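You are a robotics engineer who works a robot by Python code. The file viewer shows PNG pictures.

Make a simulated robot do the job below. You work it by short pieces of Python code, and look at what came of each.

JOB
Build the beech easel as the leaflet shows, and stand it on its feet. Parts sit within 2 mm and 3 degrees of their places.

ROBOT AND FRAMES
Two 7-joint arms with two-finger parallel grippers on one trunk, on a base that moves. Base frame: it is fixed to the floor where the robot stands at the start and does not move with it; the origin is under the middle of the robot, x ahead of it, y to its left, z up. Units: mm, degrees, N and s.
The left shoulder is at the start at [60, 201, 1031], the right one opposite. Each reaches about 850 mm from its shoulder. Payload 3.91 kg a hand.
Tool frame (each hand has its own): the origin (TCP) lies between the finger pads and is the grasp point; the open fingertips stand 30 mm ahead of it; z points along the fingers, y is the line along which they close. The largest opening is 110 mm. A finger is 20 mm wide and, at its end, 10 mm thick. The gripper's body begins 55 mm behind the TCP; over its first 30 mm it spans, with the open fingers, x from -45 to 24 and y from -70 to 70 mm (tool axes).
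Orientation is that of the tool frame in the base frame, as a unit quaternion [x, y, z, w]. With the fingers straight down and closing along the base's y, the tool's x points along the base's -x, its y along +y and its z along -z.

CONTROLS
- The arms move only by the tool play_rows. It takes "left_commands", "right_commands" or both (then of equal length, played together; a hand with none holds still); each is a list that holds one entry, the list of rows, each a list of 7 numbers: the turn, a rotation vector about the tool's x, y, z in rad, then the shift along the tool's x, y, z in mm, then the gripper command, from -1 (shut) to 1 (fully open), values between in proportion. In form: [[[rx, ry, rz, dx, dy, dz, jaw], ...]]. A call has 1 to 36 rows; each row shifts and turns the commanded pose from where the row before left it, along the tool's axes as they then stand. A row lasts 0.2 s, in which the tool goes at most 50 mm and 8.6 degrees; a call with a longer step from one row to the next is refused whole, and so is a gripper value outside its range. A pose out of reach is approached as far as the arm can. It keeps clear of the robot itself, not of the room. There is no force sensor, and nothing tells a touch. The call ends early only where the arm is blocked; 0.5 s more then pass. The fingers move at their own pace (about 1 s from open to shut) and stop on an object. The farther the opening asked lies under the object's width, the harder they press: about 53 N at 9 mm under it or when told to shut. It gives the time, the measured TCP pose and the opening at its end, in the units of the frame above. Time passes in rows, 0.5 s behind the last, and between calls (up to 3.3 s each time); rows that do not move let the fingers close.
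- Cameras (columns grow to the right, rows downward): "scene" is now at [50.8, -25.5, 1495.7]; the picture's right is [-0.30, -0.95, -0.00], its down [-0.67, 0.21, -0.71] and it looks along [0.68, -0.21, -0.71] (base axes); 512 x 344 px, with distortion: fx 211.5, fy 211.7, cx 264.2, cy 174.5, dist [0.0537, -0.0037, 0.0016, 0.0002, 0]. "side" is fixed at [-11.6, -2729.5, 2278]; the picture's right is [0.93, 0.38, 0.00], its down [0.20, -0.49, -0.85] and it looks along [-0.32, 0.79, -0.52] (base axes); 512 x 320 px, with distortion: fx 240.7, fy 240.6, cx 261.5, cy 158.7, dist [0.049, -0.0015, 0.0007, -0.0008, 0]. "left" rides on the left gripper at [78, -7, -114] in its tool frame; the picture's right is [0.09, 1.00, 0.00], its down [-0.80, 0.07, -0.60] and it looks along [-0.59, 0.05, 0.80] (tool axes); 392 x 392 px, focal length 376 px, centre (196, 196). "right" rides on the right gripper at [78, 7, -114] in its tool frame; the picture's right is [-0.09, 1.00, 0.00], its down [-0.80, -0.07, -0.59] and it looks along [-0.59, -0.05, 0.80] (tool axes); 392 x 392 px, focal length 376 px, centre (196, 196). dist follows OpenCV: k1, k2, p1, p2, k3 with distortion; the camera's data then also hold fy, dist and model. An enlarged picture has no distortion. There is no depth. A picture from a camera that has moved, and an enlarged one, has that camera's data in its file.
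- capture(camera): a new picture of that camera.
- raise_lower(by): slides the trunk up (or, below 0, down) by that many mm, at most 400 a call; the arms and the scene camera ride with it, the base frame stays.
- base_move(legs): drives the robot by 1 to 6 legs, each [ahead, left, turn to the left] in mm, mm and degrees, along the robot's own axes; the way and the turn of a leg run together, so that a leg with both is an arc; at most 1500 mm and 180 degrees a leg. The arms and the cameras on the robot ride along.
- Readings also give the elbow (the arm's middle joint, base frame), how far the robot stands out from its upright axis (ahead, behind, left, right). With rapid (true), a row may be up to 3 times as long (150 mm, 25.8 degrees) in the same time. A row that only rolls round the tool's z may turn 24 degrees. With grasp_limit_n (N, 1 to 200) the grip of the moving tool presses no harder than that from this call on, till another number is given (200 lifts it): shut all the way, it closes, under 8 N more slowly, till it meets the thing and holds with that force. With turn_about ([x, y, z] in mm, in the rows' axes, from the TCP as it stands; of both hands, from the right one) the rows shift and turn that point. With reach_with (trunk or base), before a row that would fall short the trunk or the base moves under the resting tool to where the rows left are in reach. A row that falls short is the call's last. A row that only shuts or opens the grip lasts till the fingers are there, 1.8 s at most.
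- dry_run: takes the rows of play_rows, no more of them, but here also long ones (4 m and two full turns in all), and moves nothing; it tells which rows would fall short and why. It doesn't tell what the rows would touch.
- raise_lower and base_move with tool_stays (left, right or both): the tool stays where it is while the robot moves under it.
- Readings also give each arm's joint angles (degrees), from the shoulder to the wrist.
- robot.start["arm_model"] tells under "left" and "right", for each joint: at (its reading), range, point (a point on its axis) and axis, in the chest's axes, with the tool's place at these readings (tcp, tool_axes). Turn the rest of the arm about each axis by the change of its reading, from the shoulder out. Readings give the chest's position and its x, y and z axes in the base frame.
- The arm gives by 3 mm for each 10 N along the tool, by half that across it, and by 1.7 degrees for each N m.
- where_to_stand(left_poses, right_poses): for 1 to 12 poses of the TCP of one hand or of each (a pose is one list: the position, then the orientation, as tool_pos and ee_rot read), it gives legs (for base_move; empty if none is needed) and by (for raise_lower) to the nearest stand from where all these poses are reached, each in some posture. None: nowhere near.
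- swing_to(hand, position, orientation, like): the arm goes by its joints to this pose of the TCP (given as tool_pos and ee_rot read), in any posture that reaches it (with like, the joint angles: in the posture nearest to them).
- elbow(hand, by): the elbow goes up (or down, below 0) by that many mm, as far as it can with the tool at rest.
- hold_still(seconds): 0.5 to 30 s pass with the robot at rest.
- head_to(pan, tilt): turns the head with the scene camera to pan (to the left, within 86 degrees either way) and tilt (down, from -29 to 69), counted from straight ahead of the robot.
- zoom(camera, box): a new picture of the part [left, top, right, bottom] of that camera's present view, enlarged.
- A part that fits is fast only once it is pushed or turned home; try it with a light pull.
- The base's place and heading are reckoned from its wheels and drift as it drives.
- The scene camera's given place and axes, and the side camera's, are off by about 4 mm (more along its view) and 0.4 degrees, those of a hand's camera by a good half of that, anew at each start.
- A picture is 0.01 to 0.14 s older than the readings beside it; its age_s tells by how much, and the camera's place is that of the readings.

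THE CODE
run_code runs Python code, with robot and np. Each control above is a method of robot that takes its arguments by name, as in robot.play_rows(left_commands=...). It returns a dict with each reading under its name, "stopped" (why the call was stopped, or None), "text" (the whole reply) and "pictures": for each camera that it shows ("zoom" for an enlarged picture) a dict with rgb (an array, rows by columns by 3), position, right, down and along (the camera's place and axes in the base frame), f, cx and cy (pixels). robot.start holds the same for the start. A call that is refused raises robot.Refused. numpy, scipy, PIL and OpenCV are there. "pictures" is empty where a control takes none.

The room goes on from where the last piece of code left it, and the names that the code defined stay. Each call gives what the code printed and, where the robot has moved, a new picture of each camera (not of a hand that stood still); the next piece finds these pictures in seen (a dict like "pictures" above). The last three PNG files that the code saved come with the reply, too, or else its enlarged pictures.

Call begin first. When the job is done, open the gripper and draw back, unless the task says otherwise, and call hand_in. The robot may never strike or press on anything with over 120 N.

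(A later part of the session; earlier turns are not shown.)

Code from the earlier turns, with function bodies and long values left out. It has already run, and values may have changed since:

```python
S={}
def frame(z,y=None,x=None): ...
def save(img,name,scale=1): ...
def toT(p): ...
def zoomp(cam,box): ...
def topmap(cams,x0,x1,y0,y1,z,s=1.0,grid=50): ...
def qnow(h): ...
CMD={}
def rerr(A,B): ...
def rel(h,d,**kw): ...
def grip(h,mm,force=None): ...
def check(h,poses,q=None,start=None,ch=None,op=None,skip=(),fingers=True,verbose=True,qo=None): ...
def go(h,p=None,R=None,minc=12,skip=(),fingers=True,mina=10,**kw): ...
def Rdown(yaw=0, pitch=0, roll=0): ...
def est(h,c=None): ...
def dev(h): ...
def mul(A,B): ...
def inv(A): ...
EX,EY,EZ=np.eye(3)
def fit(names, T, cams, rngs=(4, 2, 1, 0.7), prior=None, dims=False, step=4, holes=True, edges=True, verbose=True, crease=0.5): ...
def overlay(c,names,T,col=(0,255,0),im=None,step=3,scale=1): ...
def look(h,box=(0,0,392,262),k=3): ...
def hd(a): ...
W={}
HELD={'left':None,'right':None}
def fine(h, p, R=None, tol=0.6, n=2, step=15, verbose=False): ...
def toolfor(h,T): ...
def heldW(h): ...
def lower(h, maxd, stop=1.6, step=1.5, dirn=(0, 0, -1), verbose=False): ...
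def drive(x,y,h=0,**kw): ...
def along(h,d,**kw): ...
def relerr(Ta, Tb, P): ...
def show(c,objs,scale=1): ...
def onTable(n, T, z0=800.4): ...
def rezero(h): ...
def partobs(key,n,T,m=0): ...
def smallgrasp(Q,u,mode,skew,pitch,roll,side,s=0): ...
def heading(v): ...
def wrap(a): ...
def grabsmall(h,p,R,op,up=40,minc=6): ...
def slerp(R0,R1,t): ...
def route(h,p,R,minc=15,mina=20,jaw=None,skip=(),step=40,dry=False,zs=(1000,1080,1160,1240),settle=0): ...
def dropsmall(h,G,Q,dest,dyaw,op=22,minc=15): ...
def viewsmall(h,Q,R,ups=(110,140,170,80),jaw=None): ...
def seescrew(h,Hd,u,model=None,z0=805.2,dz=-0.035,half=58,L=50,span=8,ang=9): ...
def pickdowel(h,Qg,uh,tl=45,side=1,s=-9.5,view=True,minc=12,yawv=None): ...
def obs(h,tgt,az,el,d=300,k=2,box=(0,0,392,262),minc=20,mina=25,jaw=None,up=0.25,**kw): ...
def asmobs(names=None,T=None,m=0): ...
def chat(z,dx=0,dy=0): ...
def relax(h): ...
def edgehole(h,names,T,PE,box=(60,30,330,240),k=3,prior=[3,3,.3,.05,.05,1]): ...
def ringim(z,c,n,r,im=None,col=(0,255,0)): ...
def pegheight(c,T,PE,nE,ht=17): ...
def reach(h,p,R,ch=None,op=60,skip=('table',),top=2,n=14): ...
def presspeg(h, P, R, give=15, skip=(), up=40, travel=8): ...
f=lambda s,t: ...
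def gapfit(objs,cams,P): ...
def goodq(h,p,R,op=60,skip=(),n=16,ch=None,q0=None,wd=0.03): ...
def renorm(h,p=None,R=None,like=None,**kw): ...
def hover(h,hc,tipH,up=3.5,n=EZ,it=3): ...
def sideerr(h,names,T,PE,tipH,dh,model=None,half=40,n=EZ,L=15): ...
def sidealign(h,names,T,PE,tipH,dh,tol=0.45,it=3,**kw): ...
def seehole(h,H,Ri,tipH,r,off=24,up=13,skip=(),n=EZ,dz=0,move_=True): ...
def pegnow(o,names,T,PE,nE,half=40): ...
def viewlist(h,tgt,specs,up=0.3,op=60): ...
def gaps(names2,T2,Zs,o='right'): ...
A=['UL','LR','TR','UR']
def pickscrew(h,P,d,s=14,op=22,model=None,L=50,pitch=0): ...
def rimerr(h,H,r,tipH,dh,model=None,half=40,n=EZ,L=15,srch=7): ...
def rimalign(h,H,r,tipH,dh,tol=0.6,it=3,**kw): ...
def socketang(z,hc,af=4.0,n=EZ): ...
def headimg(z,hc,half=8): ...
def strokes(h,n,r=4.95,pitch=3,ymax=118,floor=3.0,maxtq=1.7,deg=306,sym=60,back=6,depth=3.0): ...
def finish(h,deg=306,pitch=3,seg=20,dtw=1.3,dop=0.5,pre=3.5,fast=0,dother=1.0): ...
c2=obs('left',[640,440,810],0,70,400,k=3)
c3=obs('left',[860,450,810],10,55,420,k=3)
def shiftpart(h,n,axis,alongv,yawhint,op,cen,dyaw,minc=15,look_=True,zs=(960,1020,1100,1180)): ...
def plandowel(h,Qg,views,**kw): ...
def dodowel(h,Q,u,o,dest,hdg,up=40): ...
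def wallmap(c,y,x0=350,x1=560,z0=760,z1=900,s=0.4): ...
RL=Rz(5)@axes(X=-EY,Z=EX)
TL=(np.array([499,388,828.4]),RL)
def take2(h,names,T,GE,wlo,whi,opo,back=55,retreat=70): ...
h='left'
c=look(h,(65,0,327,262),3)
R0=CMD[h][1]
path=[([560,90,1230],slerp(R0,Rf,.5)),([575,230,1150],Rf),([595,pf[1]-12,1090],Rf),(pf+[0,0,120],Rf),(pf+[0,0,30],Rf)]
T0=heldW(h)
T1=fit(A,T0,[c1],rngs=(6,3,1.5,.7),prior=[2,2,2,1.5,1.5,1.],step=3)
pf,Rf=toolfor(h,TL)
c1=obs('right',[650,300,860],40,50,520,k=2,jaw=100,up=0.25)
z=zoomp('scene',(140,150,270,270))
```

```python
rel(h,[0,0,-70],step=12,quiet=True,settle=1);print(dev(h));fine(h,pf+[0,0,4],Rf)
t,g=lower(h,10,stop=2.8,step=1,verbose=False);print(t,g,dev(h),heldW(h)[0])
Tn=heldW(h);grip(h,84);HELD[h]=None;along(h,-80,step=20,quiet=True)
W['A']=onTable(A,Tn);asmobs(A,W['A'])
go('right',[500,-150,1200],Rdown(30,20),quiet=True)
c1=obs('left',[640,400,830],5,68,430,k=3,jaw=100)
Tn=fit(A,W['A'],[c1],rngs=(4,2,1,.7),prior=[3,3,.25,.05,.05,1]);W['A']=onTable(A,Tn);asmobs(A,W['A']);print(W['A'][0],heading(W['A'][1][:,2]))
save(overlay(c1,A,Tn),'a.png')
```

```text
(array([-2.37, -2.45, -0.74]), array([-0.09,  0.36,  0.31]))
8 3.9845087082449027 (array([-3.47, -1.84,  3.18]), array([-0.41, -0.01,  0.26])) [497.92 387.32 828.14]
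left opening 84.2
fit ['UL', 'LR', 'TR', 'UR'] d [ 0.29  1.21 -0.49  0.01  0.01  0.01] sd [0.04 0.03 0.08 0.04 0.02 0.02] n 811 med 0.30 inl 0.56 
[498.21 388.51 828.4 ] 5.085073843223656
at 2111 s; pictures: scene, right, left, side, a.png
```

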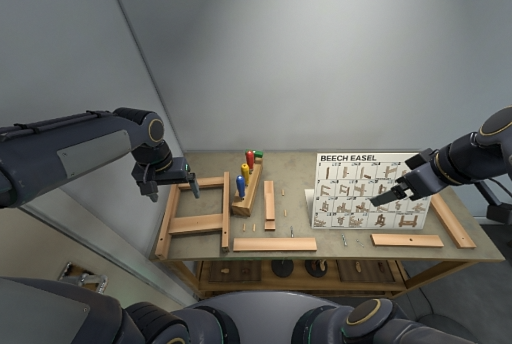

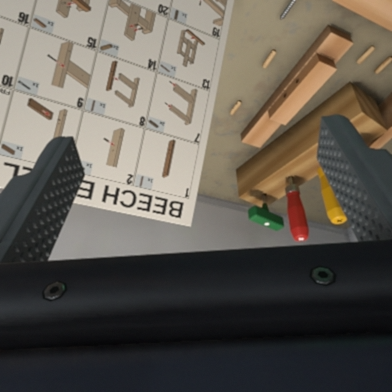

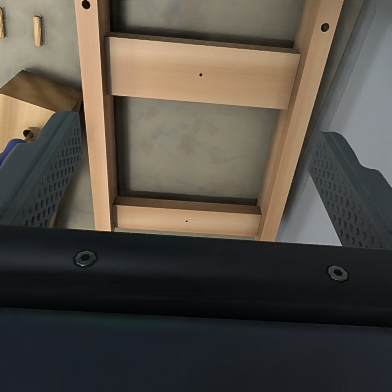

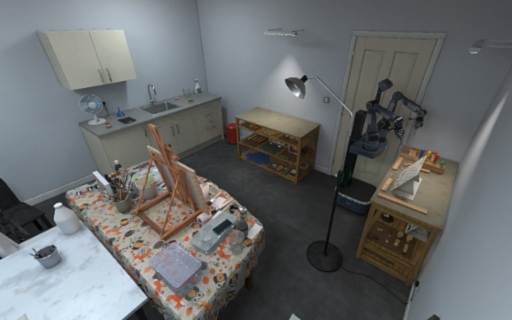

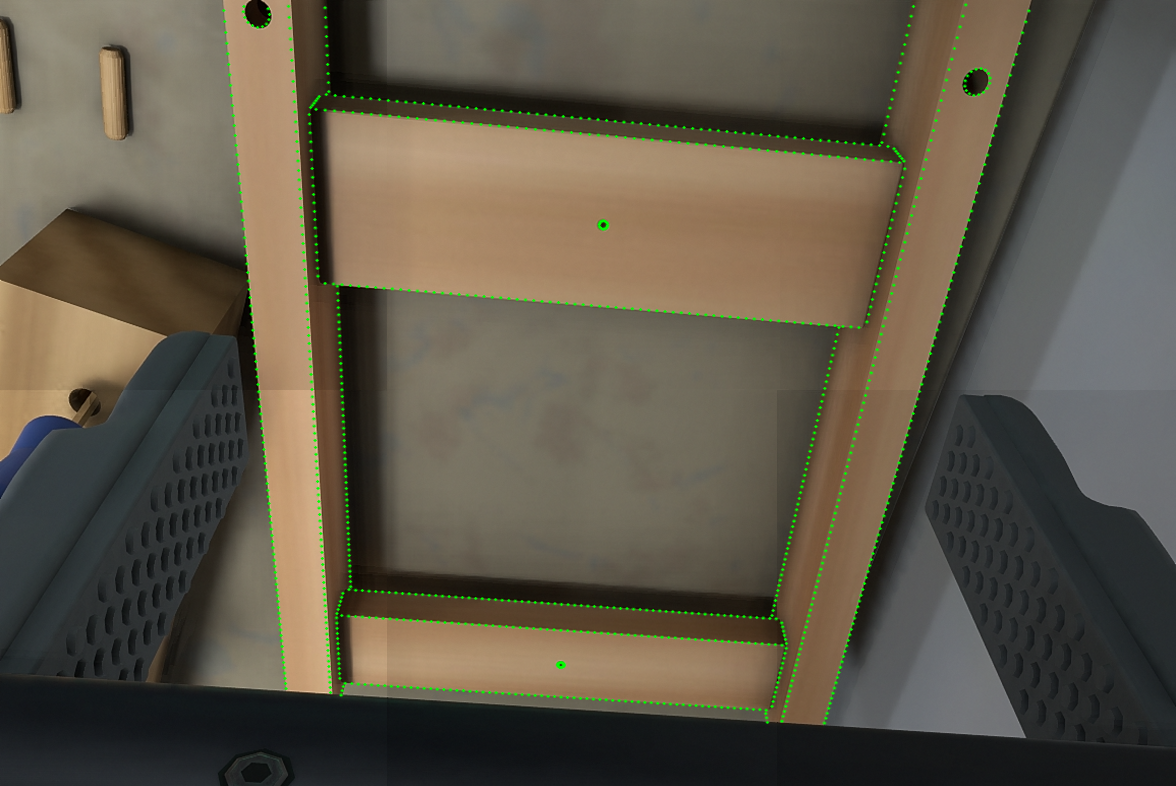

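```python
go('left',[520,330,1200],Rdown(0,15),quiet=True,jaw=60)
go('right',[520,-100,1220],Rdown(0,15),quiet=True,jaw=60);print(qnow('left'),qnow('right'))
drive(175,-265,0);h='right'
c1=obs(h,[620,-520,810],0,72,420,k=3,jaw=100);c2=obs(h,[860,-560,810],0,52,400,k=3)
c3=obs(h,[700,-560,810],25,40,420,k=3)
save(topmap([c2,c1],480,1040,-690,-420,804,0.5,20),'a.png');save(c2['rgb'],'b.png');save(c3['rgb'],'c.png')
```

```text
[-31.1  -8.9  -4.7 112.9 -26.3  72.7  31.6] [ 69.9 -33.1  53.3 108.5  12.6  71.4 -21.4]
base [ 175.21 -270.52   -0.17] None [372.0, 287.0, 415.0, 298.0]
Traceback (most recent call last):
  File "code220", line 4, in <module>
    c1=obs(h,[620,-520,810],0,72,420,k=3,jaw=100);c2=obs(h,[860,-560,810],0,52,400,k=3)
                                                     ~~~^^^^^^^^^^^^^^^^^^^^^^^^^^^^^^^
  File "code118", line 2, in obs
    p,R=observer(h,tgt,az,el,d,up);route(h,p,R,minc=minc,mina=mina,settle=2,jaw=jaw,**kw);rezero(h);return look(h,box,k)
                                   ~~~~~^^^^^^^^^^^^^^^^^^^^^^^^^^^^^^^^^^^^^^^^^^^^^^^^^
Halt: no route (np.False_, 2.041219901414701, 'leaf:f', 100.00417398650745)
at 2118 s; pictures: scene, right, left, side, 3012_zoom.png, 3013_zoom.png, 3014_zoom.png
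```

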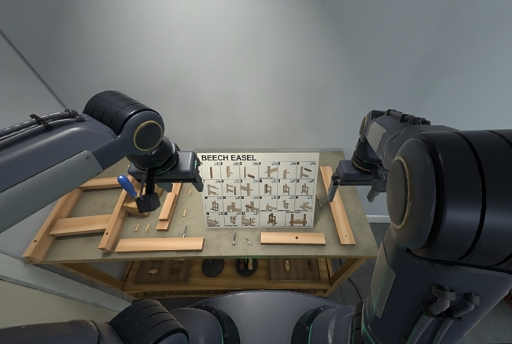

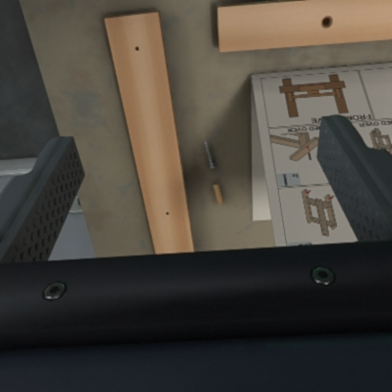

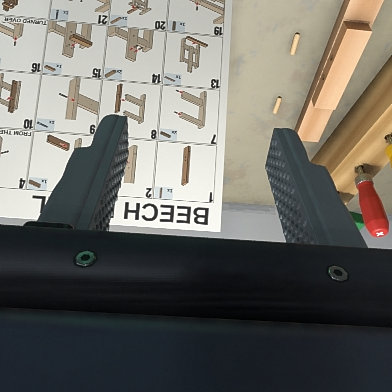

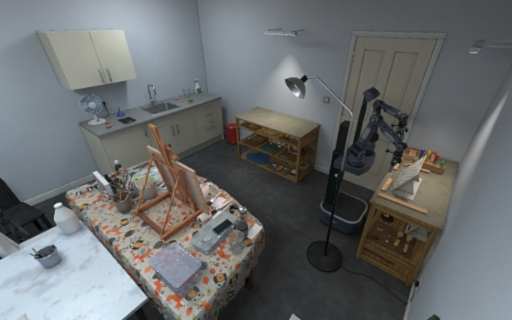

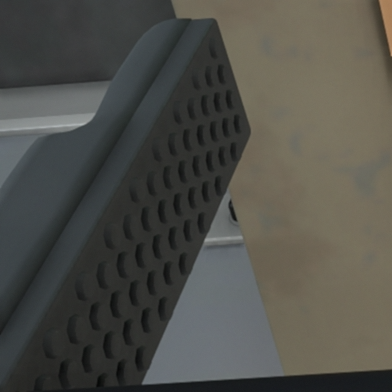

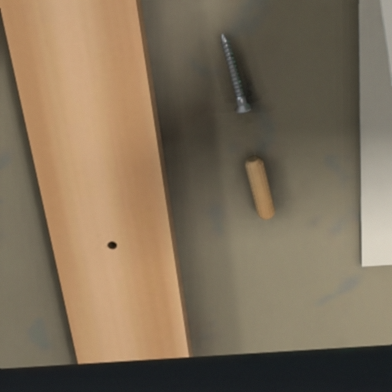

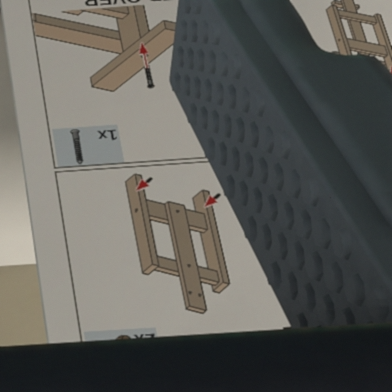

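```python
import os, glob
fs=sorted(glob.glob('/workdir/lib*.py'),key=lambda s:int(''.join(c for c in os.path.basename(s) if c.isdigit())))
print([(os.path.basename(f),os.path.getsize(f)) for f in fs])
print([(f,os.path.getsize(f)) for f in glob.glob('/workdir/all*.txt')])
print(sorted(glob.glob('/workdir/*.png'))[:80])
```

```text
[('lib1.py', 2522), ('lib2.py', 1755), ('lib3.py', 1993), ('lib4.py', 698), ('lib5.py', 1716), ('lib6.py', 1962), ('lib7.py', 3997), ('lib8.py', 1370), ('lib9.py', 1837), ('lib10.py', 7427), ('lib11.py', 1785), ('lib12.py', 1649), ('lib13.py', 621), ('lib14.py', 626), ('lib15.py', 1921), ('lib16.py', 2022), ('lib17.py', 798), ('lib19.py', 2108), ('lib20.py', 357), ('lib21.py', 3849), ('lib22.py', 762), ('lib23.py', 393), ('lib24.py', 619), ('lib25.py', 493), ('lib26.py', 5182), ('lib27.py', 2364), ('lib28.py', 294), ('lib29.py', 597), ('lib30.py', 1779), ('lib31.py', 2229), ('lib32.py', 3322), ('lib33.py', 708), ('lib34.py', 90), ('lib35.py', 1894), ('lib36.py', 1124), ('lib37.py', 2290), ('lib38.py', 574), ('lib39.py', 1237), ('lib40.py', 1345), ('lib41.py', 353), ('lib42.py', 1269), ('lib43.py', 761), ('lib44.py', 788), ('lib45.py', 500), ('lib46.py', 470), ('lib47.py', 776), ('lib48.py', 694), ('lib49.py', 558), ('lib50.py', 746), ('lib51.py', 728), ('lib52.py', 753), ('lib53.py', 510)]
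[('/workdir/all3.txt', 13471), ('/workdir/all2.txt', 13464), ('/workdir/all4.txt', 3896), ('/workdir/all0.txt', 13434), ('/workdir/all1.txt', 13497)]
[]
at 2118 s; pictures: none, as the robot has not moved
```

View /workdir/all0.txt

```text
     1	import numpy as np, cv2, json, time
     2	from PIL import Image, ImageDraw
     3	from scipy.spatial.transform import Rotation as Rot
     4	np.set_printoptions(precision=2, suppress=True, linewidth=160)
     5	S={}
     6	def upd(r):
     7	    for k,v in r.items():
     8	        if k not in ('pictures','text'): S[k]=v
     9	    if 'left_tool_pos' in r:
    10	        _log('left');_log('right')
    11	    return r
    12	def pose(h):
    13	    return toT(S[h+'_tool_pos']), TF['R']@Rot.from_quat(S[h+'_ee_rot']).as_matrix()
    14	JAW={'left':1.0,'right':1.0}
    15	def jaw_of(mm): return float(np.clip(mm/55.0-1,-1,1))
    16	def Rz(d): return Rot.from_euler('z',d,degrees=True).as_matrix()
    17	def Ry(d): return Rot.from_euler('y',d,degrees=True).as_matrix()
    18	def Rx(d): return Rot.from_euler('x',d,degrees=True).as_matrix()
    19	RD=np.diag([-1.,1,-1])
    20	def unit(v):
    21	    v=np.array(v,float); return v/np.linalg.norm(v)
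    22	def frame(z,y=None,x=None):
    23	    z=unit(z)
    24	    if y is not None:
    25	        y=np.array(y,float); y=unit(y-z*(y@z)); x=np.cross(y,z)
    26	    else:
    27	        x=np.array(x,float); x=unit(x-z*(x@z)); y=np.cross(z,x)
    28	    return np.column_stack([x,y,z])
    29	def mkrows(p0,R0,p1,R1,jaw,step=40,astep=7.5,n=None):
    30	    p1=np.array(p1,float)
    31	    rv=Rot.from_matrix(R0.T@R1).as_rotvec()
    32	    if n is None:
    33	        n=int(max(1,np.ceil(np.linalg.norm(p1-p0)/step),np.ceil(np.degrees(np.linalg.norm(rv))/astep)))
    34	    rows=[];R=R0.copy();dR=Rot.from_rotvec(rv/n).as_matrix()
    35	    for i in range(n):
    36	        d=R.T@((p1-p0)/n)
    37	        rows.append([*map(float,rv/n),*map(float,d),float(jaw)])
    38	        R=R@dR
    39	    return rows
    40	def play(h,rows,**kw):
    41	    r=None
    42	    for i in range(0,len(rows),36):
    43	        r=upd(robot.play_rows(**{h+'_commands':[rows[i:i+36]]},**kw))
    44	        S['last']=r['text']
    45	        if r['stopped']:
    46	            CMD[h]=pose(h)
    47	            raise Halt('%s stopped: %s at %s'%(h,r['stopped'],pose(h)[0]))
    48	        CMD[h]=applyrows(*CMD[h],rows[i:i+36])
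    49	    return r
    50	def status(h=None):
    51	    for hh in ([h] if h else ['left','right']):
    52	        p,R=pose(hh)
    53	        print(hh,p,'x',R[:,0].round(3),'z',R[:,2].round(3),'open',S[hh+'_opening'],'J',S[hh+'_joint angles'])
    54	def move(h,p=None,R=None,step=40,astep=7.5,jaw=None,quiet=False,settle=0,**kw):
    55	    p0,R0=CMD[h]
    56	    if p is None:p=p0
    57	    if R is None:R=R0
    58	    if jaw is not None: JAW[h]=jaw_of(jaw)
    59	    r=play(h,mkrows(p0,R0,p,R,JAW[h],step,astep)+[[0,0,0,0,0,0,JAW[h]]]*settle,**kw)
    60	    e,a=dev(h)
    61	    if not quiet or np.linalg.norm(e)>4.5 or np.linalg.norm(a)>1.5: print(h,'cmd',CMD[h][0],'err',e,'ang',a,'open',S[h+'_opening'])
    62	    return r
    63	def save(img,name,scale=1):
    64	    im=Image.fromarray(np.asarray(img).astype(np.uint8))
    65	    if scale!=1: im=im.resize((int(im.width*scale),int(im.height*scale)),Image.LANCZOS)
    66	    im.save(name)
    67	def zoomp(cam,box):
    68	    r=robot.zoom(camera=cam,box=[float(b) for b in box]); return camT(r['pictures']['zoom'])
    69	def cap(cam):
    70	    r=robot.capture(camera=cam); return camT(r['pictures'][cam])
    71	def tile(ims,cols):
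    72	    ims=[i['rgb'] if isinstance(i,dict) else i for i in ims]
    73	    H=max(i.shape[0] for i in ims);W=max(i.shape[1] for i in ims)
    74	    rows=(len(ims)+cols-1)//cols
    75	    o=np.zeros((H*rows,W*cols,3),np.uint8)
    76	    for k,i in enumerate(ims):
    77	        o[(k//cols)*H:(k//cols)*H+i.shape[0],(k%cols)*W:(k%cols)*W+i.shape[1]]=i
    78	    return o
    79	def camR(c):
    80	    M=np.column_stack([c['right'],c['down'],c['along']])
    81	    u,s,vt=np.linalg.svd(M); return u@vt
    82	def camK(c): return np.array([[c['f'],0,c['cx']],[0,c.get('fy',c['f']),c['cy']],[0,0,1.]])
    83	def ray(c,uv):
    84	    uv=np.array(uv,float)
    85	    if c.get('dist') is not None:
    86	        xy=cv2.undistortPoints(uv.reshape(1,1,2),camK(c),np.array(c['dist'],float)).ravel()
    87	    else: xy=(uv-[c['cx'],c['cy']])/c['f']
    88	    return np.array(c['position'],float), unit(camR(c)@np.array([xy[0],xy[1],1]))
    89	def proj(c,P):
    90	    P=np.array(P,float); one=P.ndim==1; P=P.reshape(-1,3)
    91	    Q=(P-c['position'])@camR(c)
    92	    if c.get('dist') is not None:
    93	        uv=cv2.projectPoints(Q,np.zeros(3),np.zeros(3),camK(c),np.array(c['dist'],float))[0].reshape(-1,2)
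    94	    else: uv=Q[:,:2]/Q[:,2:]*c['f']+[c['cx'],c['cy']]
    95	    return uv[0] if one else uv
    96	def onplane(c,uv,p0,n):
    97	    o,d=ray(c,uv); n=np.array(n,float); return o+d*((np.array(p0)-o)@n)/(d@n)
    98	def onz(c,uv,z): return onplane(c,uv,[0,0,z],[0,0,1])
    99	def tri(obs):
   100	    A=np.zeros((3,3));b=np.zeros(3);rs=[]
   101	    for c,uv in obs:
   102	        o,d=ray(c,uv);M=np.eye(3)-np.outer(d,d);A+=M;b+=M@o;rs.append((o,M))
   103	    P=np.linalg.solve(A,b)
   104	    return P,np.array([np.linalg.norm(M@(P-o)) for o,M in rs])
   105	TF={'R':Rz(16.75),'t':np.zeros(3)}
   106	def toT(p): return TF['R']@np.array(p,float)+TF['t']
   107	def toB(p): return TF['R'].T@(np.array(p,float)-TF['t'])
   108	def poseB(p,R): return [*map(float,toB(p)),*map(float,Rot.from_matrix(TF['R'].T@R).as_quat())]
   109	def camT(c):
   110	    if c.get('T'): return c
   111	    c=dict(c); c['position']=toT(c['position'])
   112	    for k in ('right','down','along'): c[k]=TF['R']@np.array(c[k],float)
   113	    c['T']=True; return c
   114	def rectify(cams,o,ex,ey,W,H,s):
   115	    # picture of plane: pixel (u,v) <-> o+ex*u*s+ey*v*s
   116	    u,v=np.meshgrid(np.arange(W),np.arange(H))
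   117	    P=np.array(o,float)+u[...,None]*s*np.array(ex,float)+v[...,None]*s*np.array(ey,float)
   118	    out=np.zeros((H,W,3),np.uint8)
   119	    for c in cams:
   120	        uv=proj(c,P.reshape(-1,3)).reshape(H,W,2).astype(np.float32)
   121	        h,w=c['rgb'].shape[:2]
   122	        ok=(uv[...,0]>=0)&(uv[...,0]<=w-1)&(uv[...,1]>=0)&(uv[...,1]<=h-1)&(((P-c['position'])@np.array(c['along']))>0)
   123	        im=cv2.remap(np.ascontiguousarray(c['rgb']),uv[...,0]-0.5,uv[...,1]-0.5,cv2.INTER_CUBIC,borderMode=cv2.BORDER_REPLICATE)
   124	        out[ok]=im[ok]
   125	    return out
   126	def topmap(cams,x0,x1,y0,y1,z,s=1.0,grid=50):
   127	    W=int((y1-y0)/s);H=int((x1-x0)/s)
   128	    o=rectify(cams,[x1,y1,z],[0,-1,0],[-1,0,0],W,H,s)
   129	    im=Image.fromarray(o);d=ImageDraw.Draw(im,'RGBA')
   130	    if grid:
   131	        for x in np.arange(np.ceil(x0/grid)*grid,x1,grid):
   132	            d.line([(0,(x1-x)/s),(W,(x1-x)/s)],fill=(0,255,255,70)); d.text((2,(x1-x)/s),'%d'%x,fill=(255,255,0,255))
   133	        for y in np.arange(np.ceil(y0/grid)*grid,y1,grid):
   134	            d.line([((y1-y)/s,0),((y1-y)/s,H)],fill=(0,255,255,70)); d.text(((y1-y)/s+2,2),'%d'%y,fill=(255,255,0,255))
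   135	    return np.array(im)
   136	def baseT():
   137	    x,y,h=S['robot x, y, heading']; p=toT([x,y,0]); return np.array([p[0],p[1],h+np.degrees(np.arctan2(TF['R'][1,0],TF['R'][0,0]))])
   138	def drive(x,y,h=0,**kw):
   139	    b0=baseT();b=b0
   140	    if abs(h-b[2])>0.5:
   141	        r=upd(robot.base_move(legs=[[0,0,float(h-b[2])]],**kw)); b=baseT()
   142	        if r['stopped']: print('STOPPED',r['stopped'])
   143	    d=Rz(-b[2])@np.array([x-b[0],y-b[1],0])
   144	    if np.linalg.norm(d)>3: r=upd(robot.base_move(legs=[[float(d[0]),float(d[1]),0]],**kw))
   145	    print('base',baseT(),r['stopped'],S['stands out'])
   146	    resync(); return r
   147	def trunk(z,**kw):
   148	    r=upd(robot.raise_lower(by=float(z-S['chest position'][2]),**kw)); print('chest',S['chest position'],r['stopped']); resync(); return r
   149	def head(pan,tilt): return upd(robot.head_to(pan=float(pan),tilt=float(tilt)))
   150	from scipy.optimize import least_squares
   151	AM=json.load(open('/workdir/am.json'))
   152	_AM={h:{k:np.array(v,float) for k,v in AM[h].items()} for h in AM}
   153	def _rot(a,t):
   154	    K=np.array([[0,-a[2],a[1]],[a[2],0,-a[0]],[-a[1],a[0],0]]); return np.eye(3)+np.sin(t)*K+(1-np.cos(t))*K@K
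   155	def chest():
   156	    return toT(S['chest position']), TF['R']@np.array(S['chest axes'],float).T
   157	def fk(h,q,ch=None):
   158	    m=_AM[h]; cp,cR=ch if ch is not None else chest()
   159	    R=cR.copy();t=cp.copy();pts=[];axs=[]
   160	    for i in range(7):
   161	        a=m['axis'][i]/np.linalg.norm(m['axis'][i]);p=m['point'][i]
   162	        pts.append(R@p+t);axs.append(R@a)
   163	        Ri=_rot(a,np.radians(q[i]-m['at'][i]))
   164	        t=t+R@(p-Ri@p);R=R@Ri
   165	    return R@m['tcp']+t,R@m['tool_axes'].T,np.array(pts),np.array(axs)
   166	def ik(h,p,R,q0,ch=None,it=60,mid=0.0):
   167	    q=np.array(q0,float);rg=_AM[h]['range'];lo=rg[:,0]+3;hi=rg[:,1]-3
   168	    for k in range(it):
   169	        pp,RR,pts,axs=fk(h,q,ch)
   170	        e=np.r_[p-pp,Rot.from_matrix(R@RR.T).as_rotvec()*200]
   171	        if np.linalg.norm(e)<0.3 and (mid==0 or k>25):break
   172	        J=np.vstack([np.cross(axs,pp-pts).T,axs.T*200])
   173	        free=np.ones(7)
   174	        for _ in range(2):
   175	            Jf=J*free
   176	            Ji=Jf.T@np.linalg.inv(Jf@Jf.T+100*np.eye(6))
   177	            dq=Ji@e
   178	            if mid and k<25:
   179	                g=-((q-(lo+hi)/2)/((hi-lo)/2))**3*mid
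   180	                dq+=(np.eye(7)-Ji@Jf)@(g*free)
   181	            dq=np.degrees(dq); 
   182	            bad=((q+dq>hi)&(q>=hi-1e-6))|((q+dq<lo)&(q<=lo+1e-6))
   183	            if not bad.any():break
   184	            free[bad]=0
   185	        m=np.abs(dq).max()
   186	        if m>15:dq*=15/m
   187	        q=np.clip(q+dq,lo,hi)
   188	    return q,np.linalg.norm(e)
   189	def qnow(h): return np.array(S[h+'_joint angles'],float)
   190	CMD={}
   191	LOG=[]
   192	def logit(h,c=None):
   193	    LOG.append(dict(h=h,q=qnow(h),ch=chest(),pose=pose(h),cmd=CMD.get(h),cam=None if c is None else (c['position'],camR(c)),t=S['time_s']))
   194	def rerr(A,B): return np.degrees(Rot.from_matrix(A@B.T).as_rotvec())
   195	def swing(h,p,R,like=None):
   196	    pb=poseB(p,R); kw={} if like is None else {'like':[float(x) for x in like]}
   197	    r=upd(robot.swing_to(hand=h,position=pb[:3],orientation=pb[3:],**kw))
   198	    if r['stopped']: print('STOPPED',r['stopped'])
   199	    CMD[h]=est(h); print('swing',h,'err',CMD[h][0]-p,rerr(CMD[h][1],R),'J',qnow(h),'elbow',toT(S[h+'_elbow']))
   200	    return r
   201	def applyrows(p,R,rows):
   202	    p=p.copy();R=R.copy()
   203	    for r in rows:
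   204	        p=p+R@np.array(r[3:6]);R=R@Rot.from_rotvec(r[:3]).as_matrix()
   205	    u,s,vt=np.linalg.svd(R)
   206	    return p,u@vt
   207	class Halt(Exception): pass
   208	def dev(h):
   209	    p,R=est(h); return p-CMD[h][0], rerr(R,CMD[h][1])
   210	def rel(h,d,**kw): return move(h,CMD[h][0]+np.array(d,float),**kw)
   211	def grip(h,mm,force=None):
   212	    JAW[h]=jaw_of(mm); kw={} if force is None else {'grasp_limit_n':force}
   213	    play(h,[[0,0,0,0,0,0,JAW[h]]],**kw); print(h,'opening',S[h+'_opening']); return S[h+'_opening']
   214	ZT=795.0
   215	def boxsdf(P,c,R,hs):
   216	    q=np.abs((P-c)@R)-hs
   217	    return np.linalg.norm(np.maximum(q,0),axis=1)+np.minimum(q.max(1),0)
   218	_Ld=unit([149,0,271])
   219	OBS={'table':(np.array([760,-64,ZT-400]),np.eye(3),np.array([270,616,400.])),
   220	 'back':(np.array([1135,0,1000.]),np.eye(3),np.array([100,3000,2000.])),
   221	 'leftwall':(np.array([0,655,1000.]),np.eye(3),np.array([3000,100,2000.])),
   222	 'handle':(np.array([290,530,1020.]),np.eye(3),np.array([90,45,40.])),
   223	 'lamp':(np.array([240,-860,1000.]),np.eye(3),np.array([30,30,1000.])),
   224	 'leaf':(np.array([669,-252,931.]),frame(_Ld,y=[0,1,0]),np.array([3,213,156.])),
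   225	 'leafleg':(np.array([720,-252,870.]),np.eye(3),np.array([52,150,75.])),
   226	 'block':(np.array([785,212,835.]),Rz(-9),np.array([145,38,45.])),
   227	 'tools':(np.array([785,212,920.]),Rz(-9),np.array([125,17,125.]))}
   228	def _grid(xs,ys,zs): return np.array([[x,y,z] for x in xs for y in ys for z in zs],float)
   229	def handpts(h,op):
   230	    s=-7 if h=='left' else 7
   231	    o=op/2
   232	    fing=np.vstack([_grid([-10,10],[-o-10,-o,o,o+10],[30,15,0]),_grid([-11,11],[-o-14,-o,o,o+14],[-5,-25,-45,-65])])
   233	    body=np.vstack([_grid([-24,0,24],[-55,-28,0,28,55],[-55,-80,-105]),_grid([-45],[-25,0,25],[-58,-80,-100]),_grid([50,70,100],[s-15,s+15],[-110,-125,-145])])
   234	    return fing,body
   235	def armspheres(h,q,ch=None,op=110):
   236	    p,R,pts,ax=fk(h,q,ch)
   237	    f,b=handpts(h,op)
   238	    P=[b@R.T+p];r=[np.zeros(len(b))]
   239	    for a,bb,n,ra,rb in [(p-R[:,2]*125,pts[5],4,36,45),(pts[5],pts[3],9,45,56),(pts[3],pts[1],7,58,62)]:
   240	        t=np.linspace(0,1,n);P.append(a+(bb-a)*t[:,None]);r.append(ra+(rb-ra)*t)
   241	    return f@R.T+p,np.vstack(P),np.concatenate(r)
   242	def clearance(h,q,ch=None,op=110,skip=(),fingers=True):
   243	    f,P,r=armspheres(h,q,ch,op);best=(1e9,'')
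   244	    p,R=fk(h,q,ch)[:2];H=app((p,R),heldpts(h)) if 'held' not in skip else np.zeros((0,3))
   245	    for k,o in OBS.items():
   246	        if k in skip: continue
   247	        d=(boxsdf(P,*o)-r);i=d.argmin()
   248	        if d[i]<best[0]:best=(float(d[i]),k+':%d'%i)
   249	        if fingers:
   250	            d=boxsdf(f,*o).min()
   251	            if d<best[0]:best=(float(d),k+':f')
   252	            if len(H):
   253	                d=boxsdf(H,*o).min()
   254	                if d<best[0]:best=(float(d),k+':held')
   255	    for k,o in selfobs(ch).items():
   256	        if k in skip: continue
   257	        d=boxsdf(np.vstack([H,f,P[:48]]),*o).min()
   258	        if d<best[0]:best=(float(d),k)
   259	    if len(H):
   260	        d=(np.linalg.norm(H[:,None]-P[None,-16:],axis=2)-r[None,-16:]).min()
   261	        if d<best[0]:best=(float(d),'ownarm')
   262	    return best
   263	def armarm(ql,qr,ch=None,opl=110,opr=110):
   264	    A=[]
   265	    for h,q,op in (('left',ql,opl),('right',qr,opr)):
   266	        f,P,r=armspheres(h,q,ch,op);f=np.vstack([f,app(fk(h,q,ch)[:2],heldpts(h))])
   267	        A.append((np.vstack([f,P]),np.r_[np.zeros(len(f)),r]))
   268	    (P1,r1),(P2,r2)=A
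   269	    return float((np.linalg.norm(P1[:,None]-P2[None],axis=2)-r1[:,None]-r2[None]).min())
   270	def other(h): return 'left' if h=='right' else 'right'
   271	def check(h,poses,q=None,start=None,ch=None,op=None,skip=(),fingers=True,verbose=True,qo=None):
   272	    q=qnow(h) if q is None else np.array(q,float); p0,R0=CMD[h] if start is None else start
   273	    op=S[h+'_opening'] if op is None else op; qo=qnow(other(h)) if qo is None else qo
   274	    out=[]
   275	    for p1,R1 in poses:
   276	        p1=np.array(p1,float);rv=Rot.from_matrix(R0.T@R1).as_rotvec()
   277	        n=int(max(1,np.ceil(np.linalg.norm(p1-p0)/30),np.ceil(np.degrees(np.linalg.norm(rv))/8)))
   278	        worst=(1e9,'');we=0;aa=1e9
   279	        for i in range(1,n+1):
   280	            q,e=ik(h,p0+(p1-p0)*i/n,R0@Rot.from_rotvec(rv*i/n).as_matrix(),q,ch,it=15)
   281	            we=max(we,e);worst=min(worst,clearance(h,q,ch,op,skip,fingers))
   282	            oo=S[other(h)+'_opening']
   283	
```

View /workdir/all1.txt

```text
     1	            aa=min(aa,armarm(q,qo,ch,op,oo) if h=='left' else armarm(qo,q,ch,oo,op))
     2	        out.append((we,worst,aa,q.copy()))
     3	        if verbose: print('chk',p1.round(),'ikerr %.1f'%we,'clear %.0f %s'%worst,'arm %.0f'%aa,q.round())
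     4	        p0,R0=p1,R1
     5	    return out
     6	def go(h,p=None,R=None,minc=12,skip=(),fingers=True,mina=10,**kw):
     7	    p=CMD[h][0] if p is None else np.array(p,float);R=CMD[h][1] if R is None else R
     8	    op=max(S[h+'_opening'],kw.get('jaw') or 0)
     9	    we,worst,aa,q=check(h,[(p,R)],skip=skip,fingers=fingers,verbose=False,op=op)[0]
    10	    if we>2 or worst[0]<minc or aa<mina: raise Halt('go %s to %s refused: ikerr %.1f clear %s arm %.0f q %s'%(h,p,we,worst,aa,q.round()))
    11	    return move(h,p,R,**kw)
    12	def Rdown(yaw=0,pitch=0,roll=0):
    13	    # yaw about vertical; pitch>0 tips the fingers away from the camera side (forward for yaw 0)
    14	    return Rz(yaw)@RD@Ry(-pitch)@Rx(roll)
    15	def hires(cam,box=(0,0,392,262),k=3):
    16	    l,t,r,b=box; sz=392/k if cam in('left','right') else None
    17	    if sz: sx=sy=sz
    18	    else: sx,sy=512/k,340/k
    19	    n=int(np.ceil((r-l)/sx-0.02));m=int(np.ceil((b-t)/sy-0.02))
    20	    zs=[]
    21	    for j in range(m):
    22	        for i in range(n):
    23	            x0=l+(r-l)*i/n;x1=l+(r-l)*(i+1)/n;y0=t+(b-t)*j/m;y1=t+(b-t)*(j+1)/m
    24	            zs.append(zoomp(cam,[max(0,np.floor(x0)-1),max(0,np.floor(y0)-1),min(392 if sz else 512,np.ceil(x1)+1),min(392 if sz else 344,np.ceil(y1)+1)]))
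    25	    f0,cx0,cy0=(376.4,196.,196.) if sz else (211.5,264.2,174.5)
    26	    c=dict(zs[0]);c['f']=f0*k;c['cx']=(cx0-l)*k;c['cy']=(cy0-t)*k
    27	    W=int((r-l)*k);H=int((b-t)*k);out=np.zeros((H,W,3),np.uint8)
    28	    u,v=np.meshgrid(np.arange(W)+.5,np.arange(H)+.5)
    29	    for z in zs:
    30	        uu=((u-c['cx'])/c['f']*z['f']+z['cx']).astype(np.float32);vv=((v-c['cy'])/c['f']*z['f']+z['cy']).astype(np.float32)
    31	        hh,ww=z['rgb'].shape[:2];ok=(uu>=0)&(uu<=ww)&(vv>=0)&(vv<=hh)
    32	        out[ok]=cv2.remap(np.ascontiguousarray(z['rgb']),uu-.5,vv-.5,cv2.INTER_CUBIC,borderMode=cv2.BORDER_REPLICATE)[ok]
    33	    c['rgb']=out
    34	    if sz: c['h']=cam;c['tcp']=pose(cam);c['cmd']=CMD[cam];c['q']=qnow(cam);c['ch']=chest();c['op']=S[cam+'_opening']
    35	    return c
    36	def gray(c): return cv2.cvtColor(np.ascontiguousarray(c['rgb'] if isinstance(c,dict) else c),cv2.COLOR_RGB2GRAY).astype(np.float32)
    37	import pickle
    38	HE,NOM=pickle.load(open('/workdir/he.pkl','rb'))
    39	ZT=800.0
    40	OBS['table']=(np.array([760,-64,ZT-400]),np.eye(3),np.array([270,616,400.]))
    41	try: RLOG
    42	except NameError: RLOG={'left':[],'right':[]}
    43	def _log(h):
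    44	    q=qnow(h);L=RLOG[h]
    45	    if L and np.abs(L[-1][0]-q).max()<0.25: return
    46	    p,R=pose(h);pf,Rf,_,_=fk(h,q);cR=chest()[1]
    47	    L.append((q,cR.T@(p-pf),cR.T@rerr(R,Rf)))
    48	def fkb(h):
    49	    L=RLOG[h];N=FKN[h];wt=np.array([1/.9]*3+[1/.09]*3)
    50	    if N[0]<len(L):
    51	        for l in L[N[0]:]:
    52	            A=fkfeat(h,l[0])*wt[:,None];b=np.r_[l[1],l[2]]*wt
    53	            if N[1] is None:N[1]=np.eye(A.shape[1]);N[2]=np.zeros(A.shape[1])
    54	            if np.abs(l[1]).max()<6: N[1]+=A.T@A;N[2]+=A.T@b
    55	        N[0]=len(L);N[3]=np.linalg.solve(N[1],N[2])
    56	    q=qnow(h);pf,Rf,_,_=fk(h,q);cR=chest()[1];y=fkfeat(h,q)@N[3]
    57	    return pf+cR@y[:3],Rot.from_rotvec(np.radians(cR@y[3:])).as_matrix()@Rf
    58	def est(h,c=None):
    59	    p1,R1=fkb(h);p2,R2=pose(h);P=[p1,p2];Rs=[R1,R2];w=[3.,1.];wr=[2.,1.]
    60	    if c is not None:
    61	        R3=camR(c)@NOM[h][1].T;P.append(c['position']-R1@NOM[h][0]);Rs.append(R3);w.append(1.2);wr.append(1.5)
    62	    return np.average(P,0,w),Rot.from_matrix(Rs).mean(wr).as_matrix()
    63	def setcam(c,p,R):
    64	    h=c['h'];c=dict(c);c['position']=p+R@HE[h][0];c['right'],c['down'],c['along']=(R@HE[h][1]).T;c['tool']=(p,R);return c
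    65	def intool(c): return setcam(c,np.zeros(3),np.eye(3))
    66	def look(h,box=(0,0,392,262),k=3):
    67	    c=hires(h,box,k); return setcam(c,*est(h,c))
    68	def camnow(h):
    69	    p,R=est(h);return setcam({'h':h,'f':376.4,'cx':196.,'cy':196.},p,R)
    70	def lookat(h,P,half=33,tool=False):
    71	    c=camnow(h)
    72	    uv=proj(intool(c) if tool else c,P);uv=np.clip(uv,half,392-half)
    73	    z=zoomp(h,[uv[0]-half,uv[1]-half,uv[0]+half,uv[1]+half]);z['h']=h;z['cmd']=CMD[h]
    74	    return setcam(z,*est(h,z))
    75	from scipy.ndimage import map_coordinates
    76	def mul(A,B): return A[0]+A[1]@B[0],A[1]@B[1]
    77	def inv(A): return -A[1].T@A[0],A[1].T
    78	def app(A,P): return np.array(P,float)@A[1].T+A[0]
    79	EX,EY,EZ=np.eye(3)
    80	try: PARTS
    81	except NameError:
    82	  PARTS={'UL':[[-120,-28,0],[-100,28,340]],'UR':[[100,-28,0],[120,28,340]],'LR':[[-100,-10,80],[100,10,140]],'TR':[[-100,-10,290],[100,10,330]],
    83	  'MA':[[-26,-28,80],[26,-10,460]],'LE':[[-150,-74,35],[150,-28,55]],'CL':[[-60,-60,410],[60,-28,430]],'FL':[[-130,-120,-20],[-90,120,0]],'FR':[[90,-120,-20],[130,120,0]]}
    84	  HOLES={k:[] for k in PARTS}
    85	def pbox(n): return np.array(PARTS[n],float)
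    86	def rayhit(o,P,lo,hi,eps=0.3):
    87	    d=P-o;L=np.linalg.norm(d,axis=1);d=d/L[:,None];d=np.where(np.abs(d)<1e-9,1e-9,d)
    88	    a=(lo-o)/d;b=(hi-o)/d;t0=np.minimum(a,b).max(1);t1=np.maximum(a,b).min(1)
    89	    return (t0<t1-eps)&(t0<L-1.0)&(t1>0)
    90	def gripboxes(h,op=None,m=1.0):
    91	    o=(S[h+'_opening'] if op is None else op)/2
    92	    B=[[[-10,o,0],[10,o+10,30]],[[-10,-o-10,0],[10,-o,30]],[[-11,o,-60],[11,o+14.5,0]],[[-11,-o-14.5,-60],[11,-o,0]],[[-22,-56,-105],[22,56,-56]],[[-45,-28,-100],[-24,28,-57]],[[-38,-38,-240],[38,38,-105]]]
    93	    return [(np.array(a,float)-m,np.array(b,float)+m) for a,b in B]
    94	def occl():
    95	    out=[]
    96	    for h in ('left','right'):
    97	        T=est(h);out+=[(T,a,b) for a,b in gripboxes(h)]
    98	    return out
    99	BEV=0.15
   100	def samples(names,T,c,step=4,holes=True,boxes=None,edges=True,margin=2.5):
   101	    o=app(inv(T),c['position']);P=[];D=[];K=[]
   102	    bx={n:(boxes[n] if boxes else pbox(n)) for n in names}
   103	    for n in names:
   104	        lo,hi=bx[n];rb=RB if n!='BLK' else 0.2
   105	        if edges:
   106	          for a in range(3):
   107	            b,d=(a+1)%3,(a+2)%3
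   108	            for sb in (0,1):
   109	                for sd in (0,1):
   110	                    p=np.zeros(3);s1=2*sb-1;s2=2*sd-1;p[b]=(lo,hi)[sb][b];p[d]=(lo,hi)[sd][d]
   111	                    vb=(o[b]-p[b])*s1;vd=(o[d]-p[d])*s2
   112	                    if vb<=0 and vd<=0: continue
   113	                    cr=vb>0 and vd>0
   114	                    if cr and min(vb,vd)<0.15*max(vb,vd): continue
   115	                    m=np.array([1,1.]) if cr else np.array([abs(vd),abs(vb)]);m/=np.linalg.norm(m)
   116	                    nn=max(3,int((hi[a]-lo[a])/step));Q=np.tile(p,(nn,1));Q[:,a]=np.linspace(lo[a]+margin,hi[a]-margin,nn)
   117	                    Q[:,b]+=s1*rb*(m[0]-1);Q[:,d]+=s2*rb*(m[1]-1)
   118	                    P.append(Q);D.append(np.tile(np.eye(3)[a],(nn,1)));K+=[(n,a,sb,sd,cr)]*nn
   119	        if holes:
   120	            for ce,no,r in HOLES[n]:
   121	                ce=np.array(ce,float);no=np.array(no,float)
   122	                if unit(o-ce)@no<0.2: continue
   123	                F=frame(no,y=np.roll(no,1));t=np.linspace(0,2*np.pi,16,endpoint=False)
   124	                P.append(ce+r*(np.outer(np.cos(t),F[:,0])+np.outer(np.sin(t),F[:,1])));D.append(np.outer(-np.sin(t),F[:,0])+np.outer(np.cos(t),F[:,1]));K+=[(n,-1,0,0,False)]*16
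   125	    if not P: return np.zeros((0,3)),np.zeros((0,3)),[]
   126	    P=np.vstack(P);D=np.vstack(D);ok=np.ones(len(P),bool);kn=np.array([k[0] for k in K])
   127	    for n in names:
   128	        ok&=~(rayhit(o,P,*bx[n])&(kn!=n))
   129	    Wp=app(T,P)
   130	    for TT,lo,hi in c.get('occ',[]):
   131	        Ti=inv(TT);ok&=~rayhit(app(Ti,c['position']),app(Ti,Wp),lo,hi,0)
   132	    uv=proj(c,Wp);H,Wd=c['rgb'].shape[:2]
   133	    ok&=(uv[:,0]>4)&(uv[:,0]<Wd-4)&(uv[:,1]>4)&(uv[:,1]<H-4)&((Wp-c['position'])@np.array(c['along'])>20)
   134	    return P[ok],D[ok],[k for k,f in zip(K,ok) if f]
   135	def feat(c):
   136	    if '_f' not in c:
   137	        f=cv2.GaussianBlur(c['rgb'].astype(np.float32),(0,0),0.9)
   138	        s=f.sum(2)+30
   139	        c['_f']=np.stack([np.log(s),8*(f[...,0]-f[...,1])/s,3*(f[...,1]-f[...,2])/s],0)
   140	    return c['_f']
   141	def findedges(c,W,Dw,rng,thr=0.02):
   142	    uv=proj(c,W);t=proj(c,W+Dw*0.5)-uv;t/=np.linalg.norm(t,axis=1)[:,None]+1e-9;n=np.c_[-t[:,1],t[:,0]]
   143	    ppm=c['f']/((W-c['position'])@np.array(c['along']))
   144	    R=int(max(4,np.ceil(rng*np.median(ppm))))+1;s=np.arange(-R,R+.01,.5)
   145	    F=feat(c);pr=0
   146	    for k in (-1.5,0,1.5):
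   147	        X=uv[:,None,:]+n[:,None,:]*s[None,:,None]+t[:,None,:]*k-.5
   148	        pr=pr+np.stack([map_coordinates(f,[X[...,1],X[...,0]],order=1,mode='nearest') for f in F],0)/3
   149	    g=np.linalg.norm(pr[:,:,2:]-pr[:,:,:-2],axis=0);s=s[1:-1]
   150	    gw=np.minimum(g,0.25)**0.7*np.exp(-0.5*(s/R*1.2)**2)
   151	    pk=np.zeros_like(g,bool);pk[:,1:-1]=(g[:,1:-1]>=g[:,2:])&(g[:,1:-1]>g[:,:-2])
   152	    i=(gw*pk).argmax(1);ar=np.arange(len(i));ok=pk[ar,i]&(g[ar,i]>thr);i=np.clip(i,1,len(s)-2)
   153	    a,b,d=g[ar,i-1],g[ar,i],g[ar,i+1];off=s[i]+0.25*(a-d)/np.minimum(a-2*b+d,-1e-9)
   154	    return uv+n*off[:,None],n,ok,ppm,g[ar,i]
   155	def fit(names,T,cams,rngs=(4,2,1,0.7),prior=None,dims=False,step=4,holes=True,edges=True,verbose=True,crease=0.5):
   156	    # prior: sigmas (x,y,z mm; rx,ry,rz deg) in the frame of the cameras, about the given T
   157	    if isinstance(names,str):names=[names]
   158	    bx={n:pbox(n) for n in names};al=np.vstack(list(bx.values()));ce=app(T,(al.min(0)+al.max(0))/2)
   159	    sg=np.array([20,20,20,8,8,8] if prior is None else prior,float);x=np.zeros(9 if dims else 6)
   160	    def mk(x):
   161	        Rr=Rot.from_rotvec(np.radians(x[3:6])).as_matrix();return ce+Rr@(T[0]-ce)+x[:3],Rr@T[1]
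   162	    b0=bx[names[0]].copy();m0=b0.mean(0);s0=b0[1]-b0[0]
   163	    for rng in rngs:
   164	        ob=[];Tc=mk(x)
   165	        if dims: bx[names[0]]=m0+(b0-m0)*(1+x[6:]/s0)
   166	        for c in cams:
   167	            P,D,K=samples(names,Tc,c,step,holes,bx,edges)
   168	            if len(P)==0:continue
   169	            e,n,ok,ppm,g=findedges(c,app(Tc,P),D@Tc[1].T,rng)
   170	            w=np.array([crease if k[4] else 1. for k in K])*np.minimum(1,g/0.06)
   171	            if dims:P=m0+(P-m0)/(1+x[6:]/s0)
   172	            ob.append((c,P[ok],e[ok],n[ok],ppm[ok],w[ok]))
   173	        def rs(x):
   174	            Tc=mk(x);r=[]
   175	            for c,P,e,n,ppm,w in ob:
   176	                if dims:P=m0+(P-m0)*(1+x[6:]/s0)
   177	                r.append(((proj(c,app(Tc,P))-e)*n).sum(1)/ppm*w)
   178	            return np.concatenate(r)
   179	        sc=max(0.12,rng/5)
   180	        def ff(x):
   181	            r=rs(x)/sc;r=np.sign(r)*np.sqrt(np.log1p(r*r))
   182	            return np.r_[r*0.5,x[:6]/sg,x[6:]/3]
   183	        so=least_squares(ff,x,max_nfev=25);x=so.x
   184	    r=rs(x);Tn=mk(x)
   185	    if verbose:
   186	        sd=np.sqrt(np.diag(np.linalg.inv(so.jac.T@so.jac)))
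   187	        print('fit',names,'d',x[:6],'sd',sd[:6],'n',len(r),'med %.2f inl %.2f'%(np.median(abs(r)),np.mean(abs(r)<0.35)),('dims %s'%(s0+x[6:])) if dims else '')
   188	    return Tn
   189	def overlay(c,names,T,col=(0,255,0),im=None,step=3,scale=1):
   190	    if isinstance(names,str):names=[names]
   191	    if im is None:
   192	        im=c['rgb'].copy()
   193	        if scale!=1: im=cv2.resize(im,None,fx=scale,fy=scale,interpolation=cv2.INTER_CUBIC)
   194	    P,D,K=samples(names,T,c,step)
   195	    if len(P):
   196	        for u in proj(c,app(T,P))*scale-.5: cv2.circle(im,tuple((u*16).astype(int).tolist()),14,col,-1,cv2.LINE_AA,4)
   197	    return im
   198	_look=look
   199	_lookat=lookat
   200	def look(h,box=(0,0,392,262),k=3):
   201	    c=_look(h,box,k);c['occ']=[(c['tool'],a,b) for a,b in gripboxes(h)]+[(est(other(h)),a,b) for a,b in gripboxes(other(h),m=2.5)];c['other']=est(other(h));return c
   202	def lookat(h,P,half=33,tool=False):
   203	    c=_lookat(h,P,half,tool);c['occ']=[(c['tool'],a,b) for a,b in gripboxes(h)]+[(est(other(h)),a,b) for a,b in gripboxes(other(h),m=2.5)];c['other']=est(other(h));return c
   204	def place(n,center,R): return np.array(center,float)-R@pbox(n).mean(0),R
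   205	def axes(X=None,Y=None,Z=None):
   206	    if X is None:X=np.cross(Y,Z)
   207	    if Y is None:Y=np.cross(Z,X)
   208	    if Z is None:Z=np.cross(X,Y)
   209	    u,s,vt=np.linalg.svd(np.column_stack([X,Y,Z]).astype(float));return u@vt
   210	def hd(a): return np.array([np.cos(np.radians(a)),np.sin(np.radians(a)),0])
   211	FLAT=[20,20,0.7,0.1,0.1,8]
   212	def aim(h,tgt,R,d=330,up=0.25):
   213	    dr=unit(HE[h][1][:,2]-up*HE[h][1][:,1]);return np.array(tgt,float)-R@(HE[h][0]+dr*d)
   214	HELD={'left':None,'right':None}
   215	def fine(h,p,R=None,tol=0.6,n=2,step=15,verbose=False):
   216	    # go so that the estimated pose (not the command) is at p,R; only in free air
   217	    R=CMD[h][1] if R is None else R
   218	    move(h,p,R,step=step,quiet=True,settle=2)
   219	    for i in range(n):
   220	        pe,Re=est(h);e=np.array(p)-pe;a=rerr(R,Re)
   221	        if np.linalg.norm(e)<tol and np.linalg.norm(a)<0.25:break
   222	        move(h,CMD[h][0]+e*0.8,Rot.from_rotvec(np.radians(a*0.7)).as_matrix()@CMD[h][1],quiet=True,settle=2)
   223	    if verbose: print('fine err',est(h)[0]-p,rerr(est(h)[1],R))
   224	def topgrasp(n,T,long_axis,along,yawhint,tipz=1.5):
   225	    # tool pose for a part lying flat; 'along' is the place along its long axis in easel coordinates
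   226	    c=pbox(n).mean(0);c[long_axis]=along;P=app(T,c);L=T[1][:,long_axis].copy();L[2]=0;L=unit(L)
   227	    if L@(Rdown(yawhint)[:,0])<0:L=-L
   228	    return np.array([P[0],P[1],ZT+30+tipz]),frame([0,0,-1],x=L)
   229	def pickflat(h,n,long_axis,along,yawhint,op,up=60,**kw):
   230	    p,R=topgrasp(n,W[n],long_axis,along,yawhint,**kw)
   231	    go(h,p+[0,0,up],R,jaw=op,quiet=True)
   232	    fine(h,p+[0,0,28],R)
   233	    rel(h,[0,0,-28],step=12,settle=1)
   234	    o=grip(h,0);play(h,[[0,0,0,0,0,0,-1]]);print('dev',dev(h))
   235	    HELD[h]=(n,mul(inv(est(h)),W[n]))
   236	    return o
   237	def toolfor(h,T): return mul(T,inv(HELD[h][1]))
   238	def heldW(h): return mul(est(h),HELD[h][1])
   239	def lower(h,maxd,stop=1.6,step=1.5,dirn=(0,0,-1),verbose=False):
   240	    # creep along dirn till the arm gives by 'stop' mm; returns travel and give
   241	    d=unit(dirn);e0=dev(h)[0]@d;t=0
   242	    while t<maxd-1e-6:
   243	        s=min(step,maxd-t);play(h,[[0,0,0,*map(float,CMD[h][1].T@d*s),JAW[h]],[0,0,0,0,0,0,JAW[h]]]);t+=s
   244	        g=e0-dev(h)[0]@d
   245	        if verbose:print('  t %.1f give %.2f'%(t,g),dev(h)[0],dev(h)[1])
   246	        if g>stop:break
   247	    return t,g
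   248	
```

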